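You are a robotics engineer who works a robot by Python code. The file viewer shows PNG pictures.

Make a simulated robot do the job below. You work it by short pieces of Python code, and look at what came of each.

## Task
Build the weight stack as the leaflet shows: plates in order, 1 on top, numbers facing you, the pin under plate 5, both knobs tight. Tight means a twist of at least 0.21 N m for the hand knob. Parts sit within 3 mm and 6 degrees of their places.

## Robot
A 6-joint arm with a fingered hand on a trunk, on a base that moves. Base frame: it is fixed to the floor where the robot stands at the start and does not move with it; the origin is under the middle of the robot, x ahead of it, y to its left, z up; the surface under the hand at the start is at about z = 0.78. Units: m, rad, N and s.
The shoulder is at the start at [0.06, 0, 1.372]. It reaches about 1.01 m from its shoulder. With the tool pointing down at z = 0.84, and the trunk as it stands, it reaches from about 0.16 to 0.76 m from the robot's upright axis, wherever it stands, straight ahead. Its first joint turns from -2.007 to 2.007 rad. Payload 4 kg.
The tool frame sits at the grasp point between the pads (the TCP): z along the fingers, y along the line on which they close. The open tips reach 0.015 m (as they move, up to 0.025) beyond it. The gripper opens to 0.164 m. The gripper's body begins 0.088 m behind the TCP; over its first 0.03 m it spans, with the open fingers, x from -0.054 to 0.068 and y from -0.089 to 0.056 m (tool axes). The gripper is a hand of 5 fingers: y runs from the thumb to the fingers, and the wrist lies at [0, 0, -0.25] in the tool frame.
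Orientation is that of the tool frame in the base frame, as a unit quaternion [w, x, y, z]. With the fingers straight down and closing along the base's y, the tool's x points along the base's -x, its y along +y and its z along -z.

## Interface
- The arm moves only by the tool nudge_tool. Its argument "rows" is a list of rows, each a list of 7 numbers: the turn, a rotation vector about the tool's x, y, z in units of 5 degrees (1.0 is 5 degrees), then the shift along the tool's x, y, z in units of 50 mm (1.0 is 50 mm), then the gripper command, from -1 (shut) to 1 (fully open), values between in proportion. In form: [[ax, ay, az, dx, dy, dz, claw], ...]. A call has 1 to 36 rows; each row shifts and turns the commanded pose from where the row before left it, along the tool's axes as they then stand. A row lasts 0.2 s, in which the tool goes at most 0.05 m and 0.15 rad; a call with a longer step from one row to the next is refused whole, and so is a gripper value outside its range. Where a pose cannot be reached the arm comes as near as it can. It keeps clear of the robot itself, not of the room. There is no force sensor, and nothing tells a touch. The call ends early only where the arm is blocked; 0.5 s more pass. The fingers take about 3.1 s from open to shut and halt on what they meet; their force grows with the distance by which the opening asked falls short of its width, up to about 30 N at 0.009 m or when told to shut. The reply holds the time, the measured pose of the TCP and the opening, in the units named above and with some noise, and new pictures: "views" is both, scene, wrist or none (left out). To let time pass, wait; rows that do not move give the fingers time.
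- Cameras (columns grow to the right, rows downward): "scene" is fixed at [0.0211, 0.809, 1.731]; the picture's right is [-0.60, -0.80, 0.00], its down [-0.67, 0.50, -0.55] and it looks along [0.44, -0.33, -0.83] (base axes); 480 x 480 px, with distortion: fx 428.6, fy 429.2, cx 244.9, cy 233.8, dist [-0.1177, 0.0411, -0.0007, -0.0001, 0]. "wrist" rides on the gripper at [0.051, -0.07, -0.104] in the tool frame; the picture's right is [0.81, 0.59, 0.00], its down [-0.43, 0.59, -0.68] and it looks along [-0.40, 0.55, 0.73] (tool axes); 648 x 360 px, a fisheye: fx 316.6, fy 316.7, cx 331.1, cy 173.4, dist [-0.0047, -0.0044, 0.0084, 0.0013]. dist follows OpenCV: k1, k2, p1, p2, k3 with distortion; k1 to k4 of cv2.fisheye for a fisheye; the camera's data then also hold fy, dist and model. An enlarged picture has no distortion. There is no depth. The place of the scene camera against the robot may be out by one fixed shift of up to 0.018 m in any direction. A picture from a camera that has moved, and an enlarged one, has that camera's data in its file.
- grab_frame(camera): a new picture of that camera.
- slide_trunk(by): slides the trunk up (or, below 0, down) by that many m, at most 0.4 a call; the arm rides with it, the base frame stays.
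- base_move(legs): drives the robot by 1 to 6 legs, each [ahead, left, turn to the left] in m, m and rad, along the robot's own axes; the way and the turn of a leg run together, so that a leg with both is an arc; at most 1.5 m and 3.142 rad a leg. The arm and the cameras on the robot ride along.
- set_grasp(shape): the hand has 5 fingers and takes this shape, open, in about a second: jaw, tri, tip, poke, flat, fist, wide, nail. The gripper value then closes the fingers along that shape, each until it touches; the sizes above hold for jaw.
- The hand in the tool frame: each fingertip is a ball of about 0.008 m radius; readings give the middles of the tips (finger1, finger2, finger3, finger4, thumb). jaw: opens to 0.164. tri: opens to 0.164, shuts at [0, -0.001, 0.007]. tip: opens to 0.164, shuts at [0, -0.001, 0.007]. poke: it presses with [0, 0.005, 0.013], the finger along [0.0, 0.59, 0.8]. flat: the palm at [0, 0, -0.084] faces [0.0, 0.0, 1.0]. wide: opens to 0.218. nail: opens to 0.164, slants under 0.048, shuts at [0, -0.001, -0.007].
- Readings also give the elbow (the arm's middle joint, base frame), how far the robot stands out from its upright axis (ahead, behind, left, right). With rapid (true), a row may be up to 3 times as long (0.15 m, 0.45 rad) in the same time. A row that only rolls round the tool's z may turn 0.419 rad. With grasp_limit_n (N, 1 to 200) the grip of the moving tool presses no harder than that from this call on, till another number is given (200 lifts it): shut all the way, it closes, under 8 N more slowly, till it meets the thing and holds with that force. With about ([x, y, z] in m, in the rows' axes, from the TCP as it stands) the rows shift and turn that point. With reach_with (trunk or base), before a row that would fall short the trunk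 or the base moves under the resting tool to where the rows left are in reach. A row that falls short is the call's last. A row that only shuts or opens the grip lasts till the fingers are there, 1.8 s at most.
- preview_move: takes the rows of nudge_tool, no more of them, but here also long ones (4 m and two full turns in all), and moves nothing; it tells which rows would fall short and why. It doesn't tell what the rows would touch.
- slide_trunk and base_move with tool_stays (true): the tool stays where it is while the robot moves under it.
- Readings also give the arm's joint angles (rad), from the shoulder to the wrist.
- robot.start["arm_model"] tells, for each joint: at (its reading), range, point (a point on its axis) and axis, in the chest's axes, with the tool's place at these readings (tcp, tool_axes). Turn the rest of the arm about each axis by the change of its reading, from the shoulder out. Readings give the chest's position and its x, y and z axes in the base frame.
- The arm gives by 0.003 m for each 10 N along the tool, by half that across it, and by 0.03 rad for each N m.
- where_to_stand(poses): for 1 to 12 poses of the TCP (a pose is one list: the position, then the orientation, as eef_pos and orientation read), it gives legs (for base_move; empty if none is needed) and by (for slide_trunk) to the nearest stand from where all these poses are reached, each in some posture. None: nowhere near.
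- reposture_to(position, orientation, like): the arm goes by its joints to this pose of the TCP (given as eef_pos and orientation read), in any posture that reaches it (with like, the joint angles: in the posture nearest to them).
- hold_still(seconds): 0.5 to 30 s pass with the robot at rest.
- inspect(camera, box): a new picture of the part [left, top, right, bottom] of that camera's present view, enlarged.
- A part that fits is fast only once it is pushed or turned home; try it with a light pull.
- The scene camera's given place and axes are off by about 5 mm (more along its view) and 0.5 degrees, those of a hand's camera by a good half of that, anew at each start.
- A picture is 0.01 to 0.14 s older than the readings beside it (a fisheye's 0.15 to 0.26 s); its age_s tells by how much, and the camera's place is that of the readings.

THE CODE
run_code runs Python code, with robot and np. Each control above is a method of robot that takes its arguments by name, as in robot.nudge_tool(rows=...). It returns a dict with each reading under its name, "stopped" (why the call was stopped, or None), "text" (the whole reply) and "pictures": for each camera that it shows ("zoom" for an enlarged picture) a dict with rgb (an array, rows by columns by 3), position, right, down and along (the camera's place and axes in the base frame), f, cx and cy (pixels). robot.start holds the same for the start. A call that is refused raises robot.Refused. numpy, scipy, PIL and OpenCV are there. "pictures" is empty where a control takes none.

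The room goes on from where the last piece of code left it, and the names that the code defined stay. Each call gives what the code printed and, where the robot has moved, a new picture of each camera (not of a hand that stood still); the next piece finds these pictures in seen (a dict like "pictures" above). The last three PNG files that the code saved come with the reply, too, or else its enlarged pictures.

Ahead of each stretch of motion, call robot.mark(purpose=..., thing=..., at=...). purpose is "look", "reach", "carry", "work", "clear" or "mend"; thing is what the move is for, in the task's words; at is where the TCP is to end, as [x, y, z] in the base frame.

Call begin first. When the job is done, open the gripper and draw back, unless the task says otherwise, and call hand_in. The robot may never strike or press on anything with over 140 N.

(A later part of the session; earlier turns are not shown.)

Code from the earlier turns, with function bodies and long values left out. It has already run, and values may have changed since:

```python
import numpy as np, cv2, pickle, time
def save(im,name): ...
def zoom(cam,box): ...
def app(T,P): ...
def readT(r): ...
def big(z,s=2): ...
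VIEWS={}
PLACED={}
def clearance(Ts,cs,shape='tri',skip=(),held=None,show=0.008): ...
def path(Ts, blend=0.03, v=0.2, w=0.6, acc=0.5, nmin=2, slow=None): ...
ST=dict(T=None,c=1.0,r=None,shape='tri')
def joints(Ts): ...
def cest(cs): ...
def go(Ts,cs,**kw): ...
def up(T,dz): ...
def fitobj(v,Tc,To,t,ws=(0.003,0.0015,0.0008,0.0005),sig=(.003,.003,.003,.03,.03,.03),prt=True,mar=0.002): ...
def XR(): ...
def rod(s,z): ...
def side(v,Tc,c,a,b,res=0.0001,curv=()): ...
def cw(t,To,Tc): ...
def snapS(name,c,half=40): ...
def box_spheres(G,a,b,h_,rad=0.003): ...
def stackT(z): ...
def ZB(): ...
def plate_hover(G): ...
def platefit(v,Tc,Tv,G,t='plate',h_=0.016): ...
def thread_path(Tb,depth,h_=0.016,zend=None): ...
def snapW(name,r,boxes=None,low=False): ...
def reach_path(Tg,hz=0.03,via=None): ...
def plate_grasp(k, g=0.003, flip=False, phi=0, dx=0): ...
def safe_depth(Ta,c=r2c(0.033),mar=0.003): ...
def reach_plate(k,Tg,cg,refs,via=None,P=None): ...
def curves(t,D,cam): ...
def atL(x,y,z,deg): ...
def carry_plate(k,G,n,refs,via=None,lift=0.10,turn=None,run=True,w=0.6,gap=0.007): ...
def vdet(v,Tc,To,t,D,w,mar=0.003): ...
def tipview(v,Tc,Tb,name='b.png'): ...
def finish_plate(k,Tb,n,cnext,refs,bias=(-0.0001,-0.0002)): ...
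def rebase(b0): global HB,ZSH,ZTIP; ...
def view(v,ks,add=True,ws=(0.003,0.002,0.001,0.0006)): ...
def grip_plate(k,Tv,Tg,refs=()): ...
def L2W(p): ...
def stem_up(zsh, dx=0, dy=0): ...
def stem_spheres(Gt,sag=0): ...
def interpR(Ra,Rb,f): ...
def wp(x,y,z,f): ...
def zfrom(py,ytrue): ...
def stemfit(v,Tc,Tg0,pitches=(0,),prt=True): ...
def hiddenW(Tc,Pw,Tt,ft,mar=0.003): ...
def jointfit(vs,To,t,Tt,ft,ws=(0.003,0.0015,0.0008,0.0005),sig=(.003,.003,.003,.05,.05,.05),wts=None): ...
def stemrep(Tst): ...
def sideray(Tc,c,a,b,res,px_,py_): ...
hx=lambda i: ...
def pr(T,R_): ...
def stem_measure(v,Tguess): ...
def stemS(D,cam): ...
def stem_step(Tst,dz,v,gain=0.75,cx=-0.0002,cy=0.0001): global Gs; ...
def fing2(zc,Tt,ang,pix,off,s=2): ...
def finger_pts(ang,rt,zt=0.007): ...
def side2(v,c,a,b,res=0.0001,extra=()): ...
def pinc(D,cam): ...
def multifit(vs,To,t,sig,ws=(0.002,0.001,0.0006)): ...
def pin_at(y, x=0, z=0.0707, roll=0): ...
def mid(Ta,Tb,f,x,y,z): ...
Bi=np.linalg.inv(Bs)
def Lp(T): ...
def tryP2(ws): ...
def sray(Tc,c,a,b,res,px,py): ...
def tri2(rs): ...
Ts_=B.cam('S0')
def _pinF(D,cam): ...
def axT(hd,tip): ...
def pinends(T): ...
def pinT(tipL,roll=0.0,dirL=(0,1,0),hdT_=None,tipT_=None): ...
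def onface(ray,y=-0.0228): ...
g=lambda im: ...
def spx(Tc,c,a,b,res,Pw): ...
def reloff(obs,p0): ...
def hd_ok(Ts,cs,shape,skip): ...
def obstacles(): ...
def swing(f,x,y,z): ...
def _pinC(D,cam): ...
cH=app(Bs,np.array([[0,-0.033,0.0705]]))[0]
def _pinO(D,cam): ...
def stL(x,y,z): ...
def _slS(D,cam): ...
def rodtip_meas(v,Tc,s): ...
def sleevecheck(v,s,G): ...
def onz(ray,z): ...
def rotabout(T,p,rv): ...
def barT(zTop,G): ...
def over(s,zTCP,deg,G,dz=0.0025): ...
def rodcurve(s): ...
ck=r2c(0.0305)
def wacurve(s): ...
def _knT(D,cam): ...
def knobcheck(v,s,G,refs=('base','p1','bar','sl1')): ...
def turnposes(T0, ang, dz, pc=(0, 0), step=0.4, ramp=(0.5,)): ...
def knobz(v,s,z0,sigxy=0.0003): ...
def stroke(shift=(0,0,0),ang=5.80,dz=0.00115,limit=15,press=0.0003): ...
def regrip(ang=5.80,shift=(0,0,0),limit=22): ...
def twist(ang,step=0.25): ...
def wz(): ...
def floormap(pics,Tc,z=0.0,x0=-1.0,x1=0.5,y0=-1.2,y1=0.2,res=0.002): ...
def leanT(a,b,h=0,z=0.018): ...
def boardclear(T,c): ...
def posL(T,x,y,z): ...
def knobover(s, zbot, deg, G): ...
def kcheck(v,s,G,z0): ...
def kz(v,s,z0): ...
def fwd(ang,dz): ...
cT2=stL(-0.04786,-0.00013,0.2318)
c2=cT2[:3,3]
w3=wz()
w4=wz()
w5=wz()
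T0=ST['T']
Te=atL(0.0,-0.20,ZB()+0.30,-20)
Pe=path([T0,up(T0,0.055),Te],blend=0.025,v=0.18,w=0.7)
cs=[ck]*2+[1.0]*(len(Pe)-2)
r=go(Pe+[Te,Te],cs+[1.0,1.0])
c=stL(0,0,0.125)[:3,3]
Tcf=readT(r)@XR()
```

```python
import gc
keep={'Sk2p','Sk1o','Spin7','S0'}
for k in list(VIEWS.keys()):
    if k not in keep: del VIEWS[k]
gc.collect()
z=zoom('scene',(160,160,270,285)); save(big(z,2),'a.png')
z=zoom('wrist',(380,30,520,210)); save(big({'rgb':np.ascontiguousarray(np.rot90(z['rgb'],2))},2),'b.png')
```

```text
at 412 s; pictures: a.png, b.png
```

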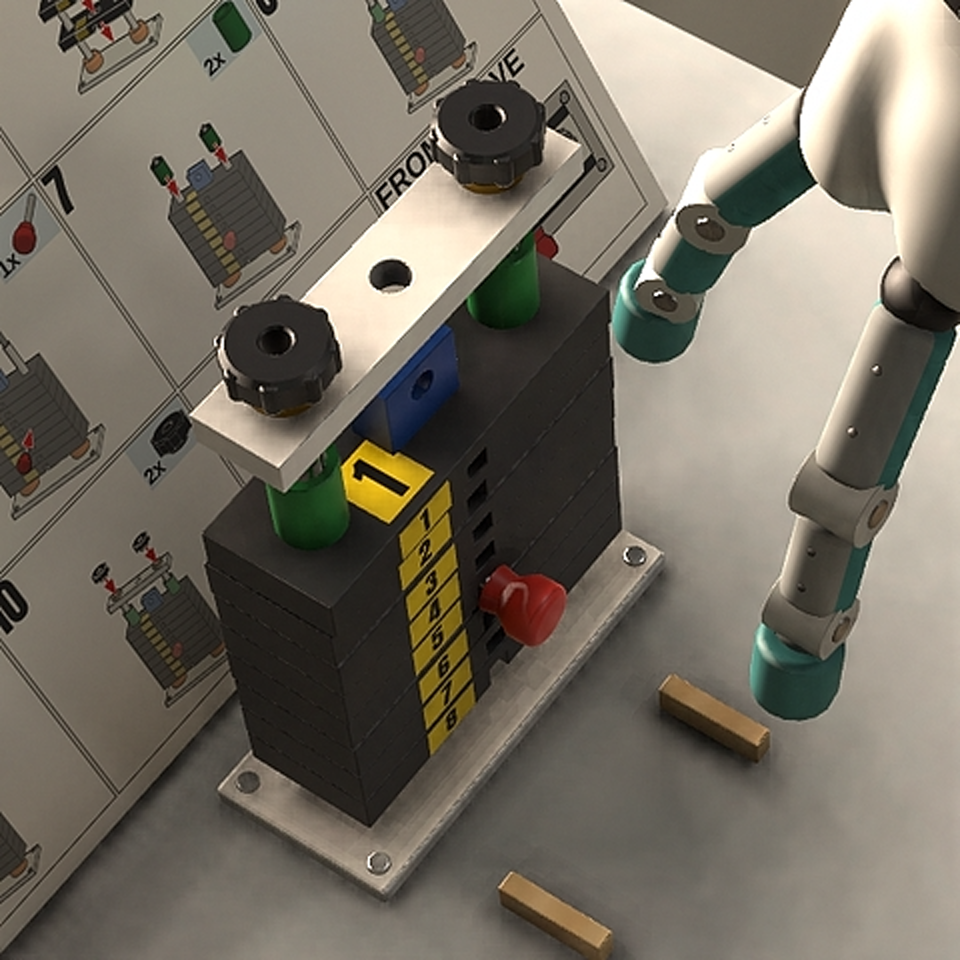

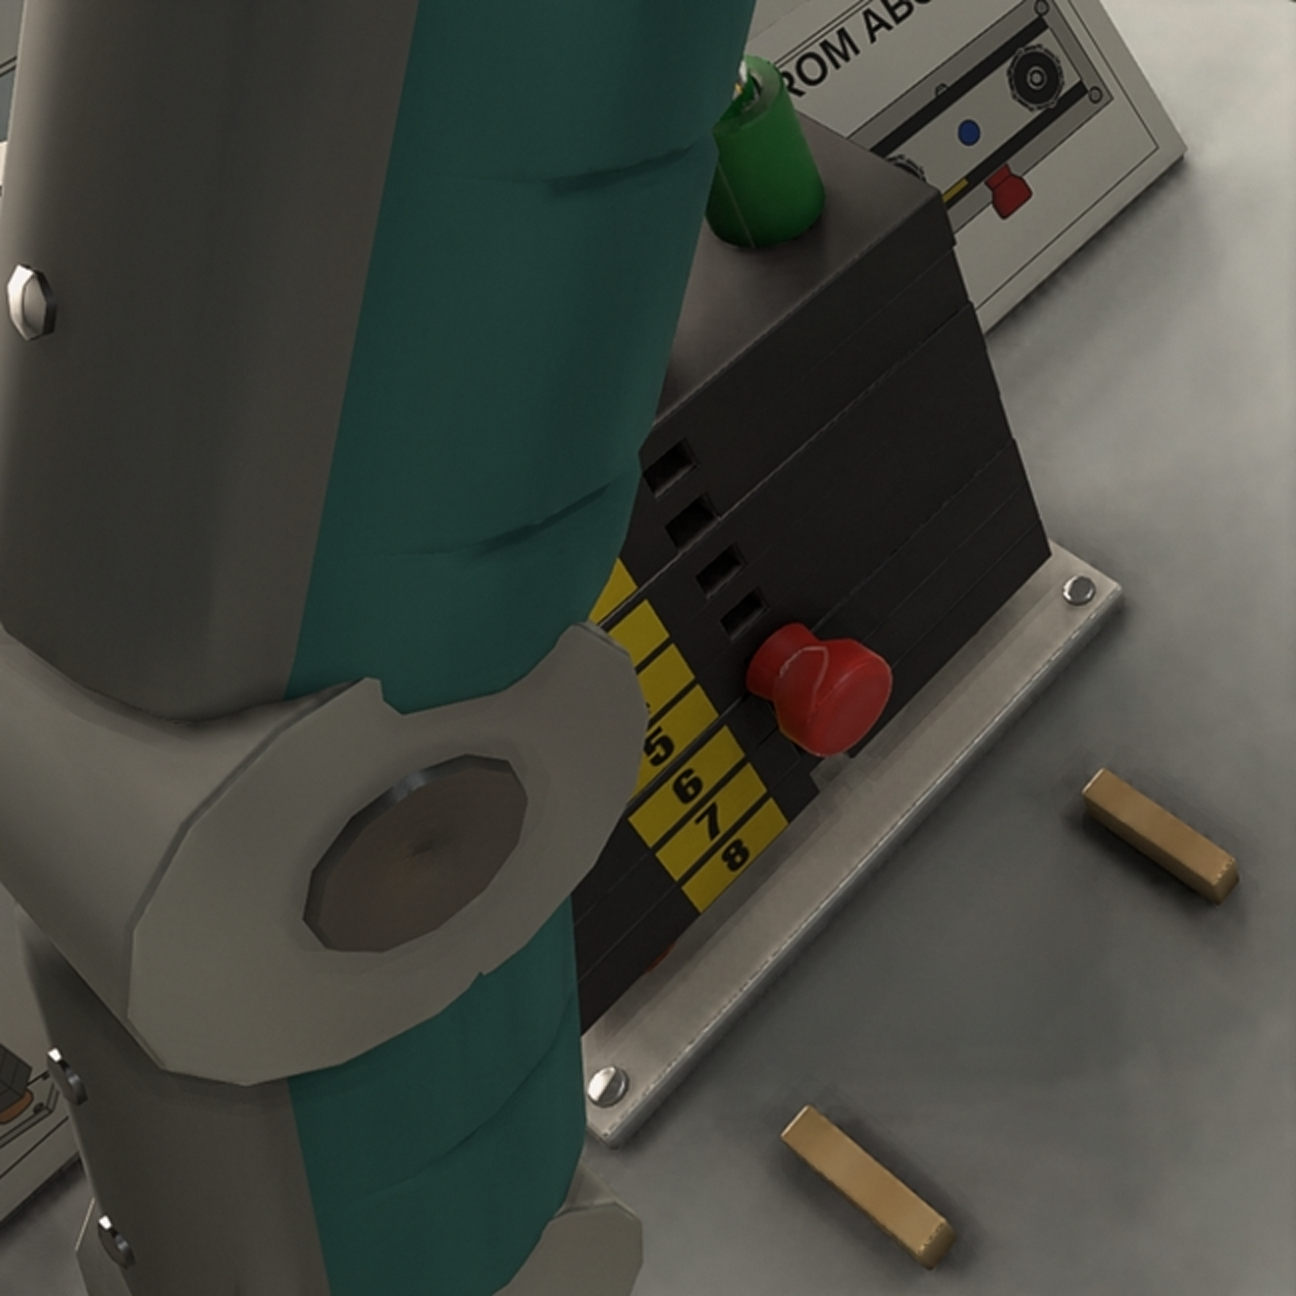

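```python
snapS('Spin8',cH,18)
K=fitobj('Spin8',Ts_,PLACED['pin'],'pinO',ws=(0.001,0.0007,0.0005),sig=(0.001,0.001,0.002,0.02,0.02,0.001))
print(app(Bi,app(K,np.array([[0,0,0],[0,0,-0.0223]])))*1000)
save(np.hstack([g(side(v,Ts_,cH,0.025,0.025,0.00008,curv=[cw('pinO',PLACED['pin'],Ts_)])) for v in ('Spin7','Spin8')]),'a.png')
kz('Sa',1,0.2318); kz('Sb',-1,0.2318)
z=zoom('wrist',(388,172,438,222)); save(np.ascontiguousarray(np.rot90(z['rgb'],2)),'b.png')
```

```text
obj fit pinO [ 0.1 -0.1  0.1 10.8  5.5 -0. ] +- [ 0.6  0.7  0.4 12.4 11.4  1. ] n 67 med 0.10
[[  0.8184 -46.5983  70.6016]
 [  0.8338 -24.3207  69.6011]]
obj fit knT [ 0.1 -0.1  0.  -0.4  0.2 -0. ] +- [0.2 0.2 0.3 4.5 4.5 1. ] n 70 med 0.06
Sa [ 48.1331  -0.129  231.8383]
obj fit knT [ 0.2 -0.1  0.1 -0.6  0.2 -0. ] +- [0.2 0.2 0.4 4.6 4.6 1. ] n 65 med 0.05
Sb [-47.8327  -0.1247 231.9017]
at 412 s; pictures: a.png, b.png
```

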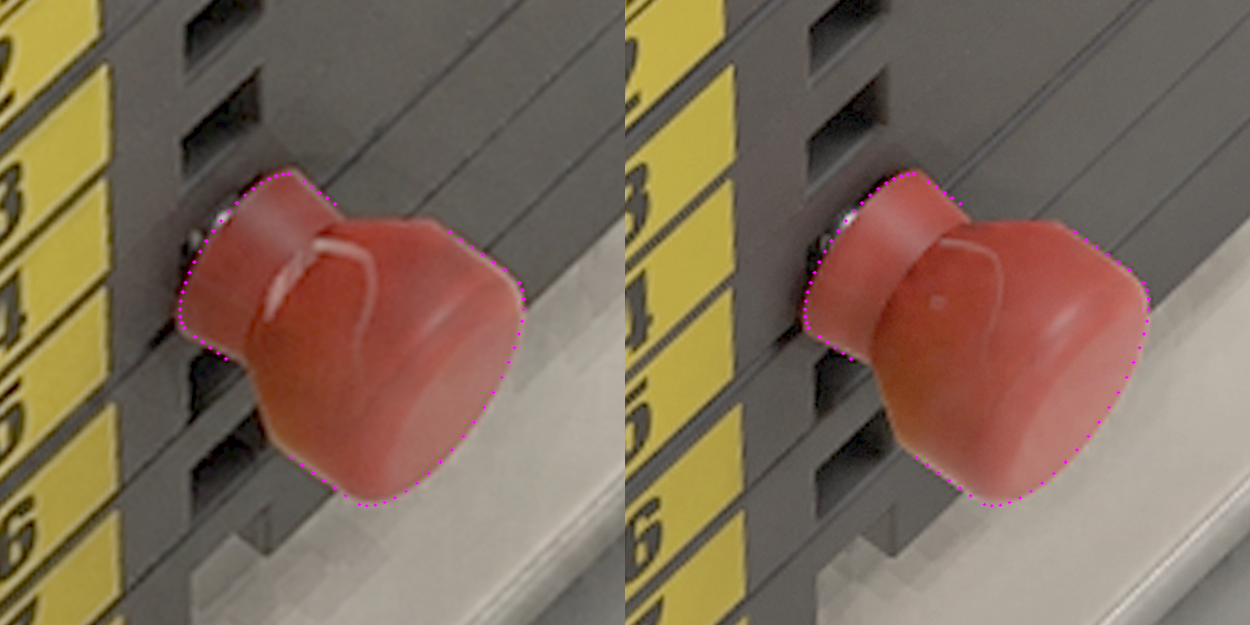

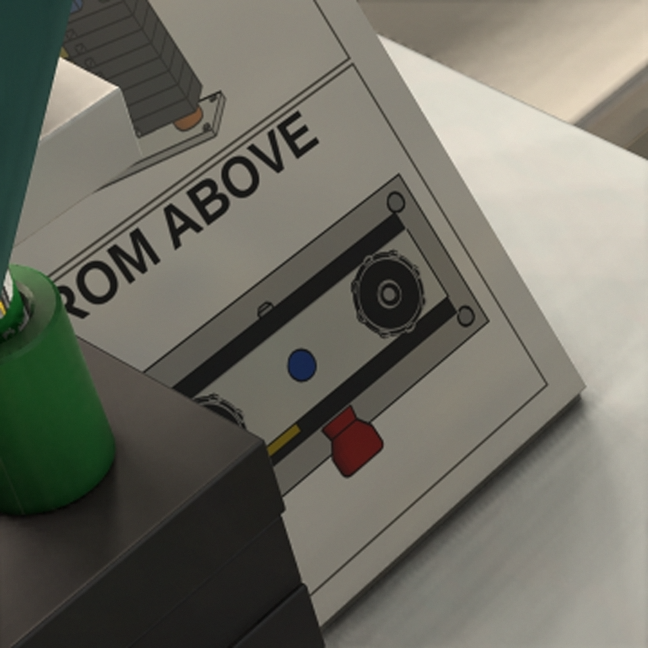

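Request:
hand_in()

```text
Handed in.
```

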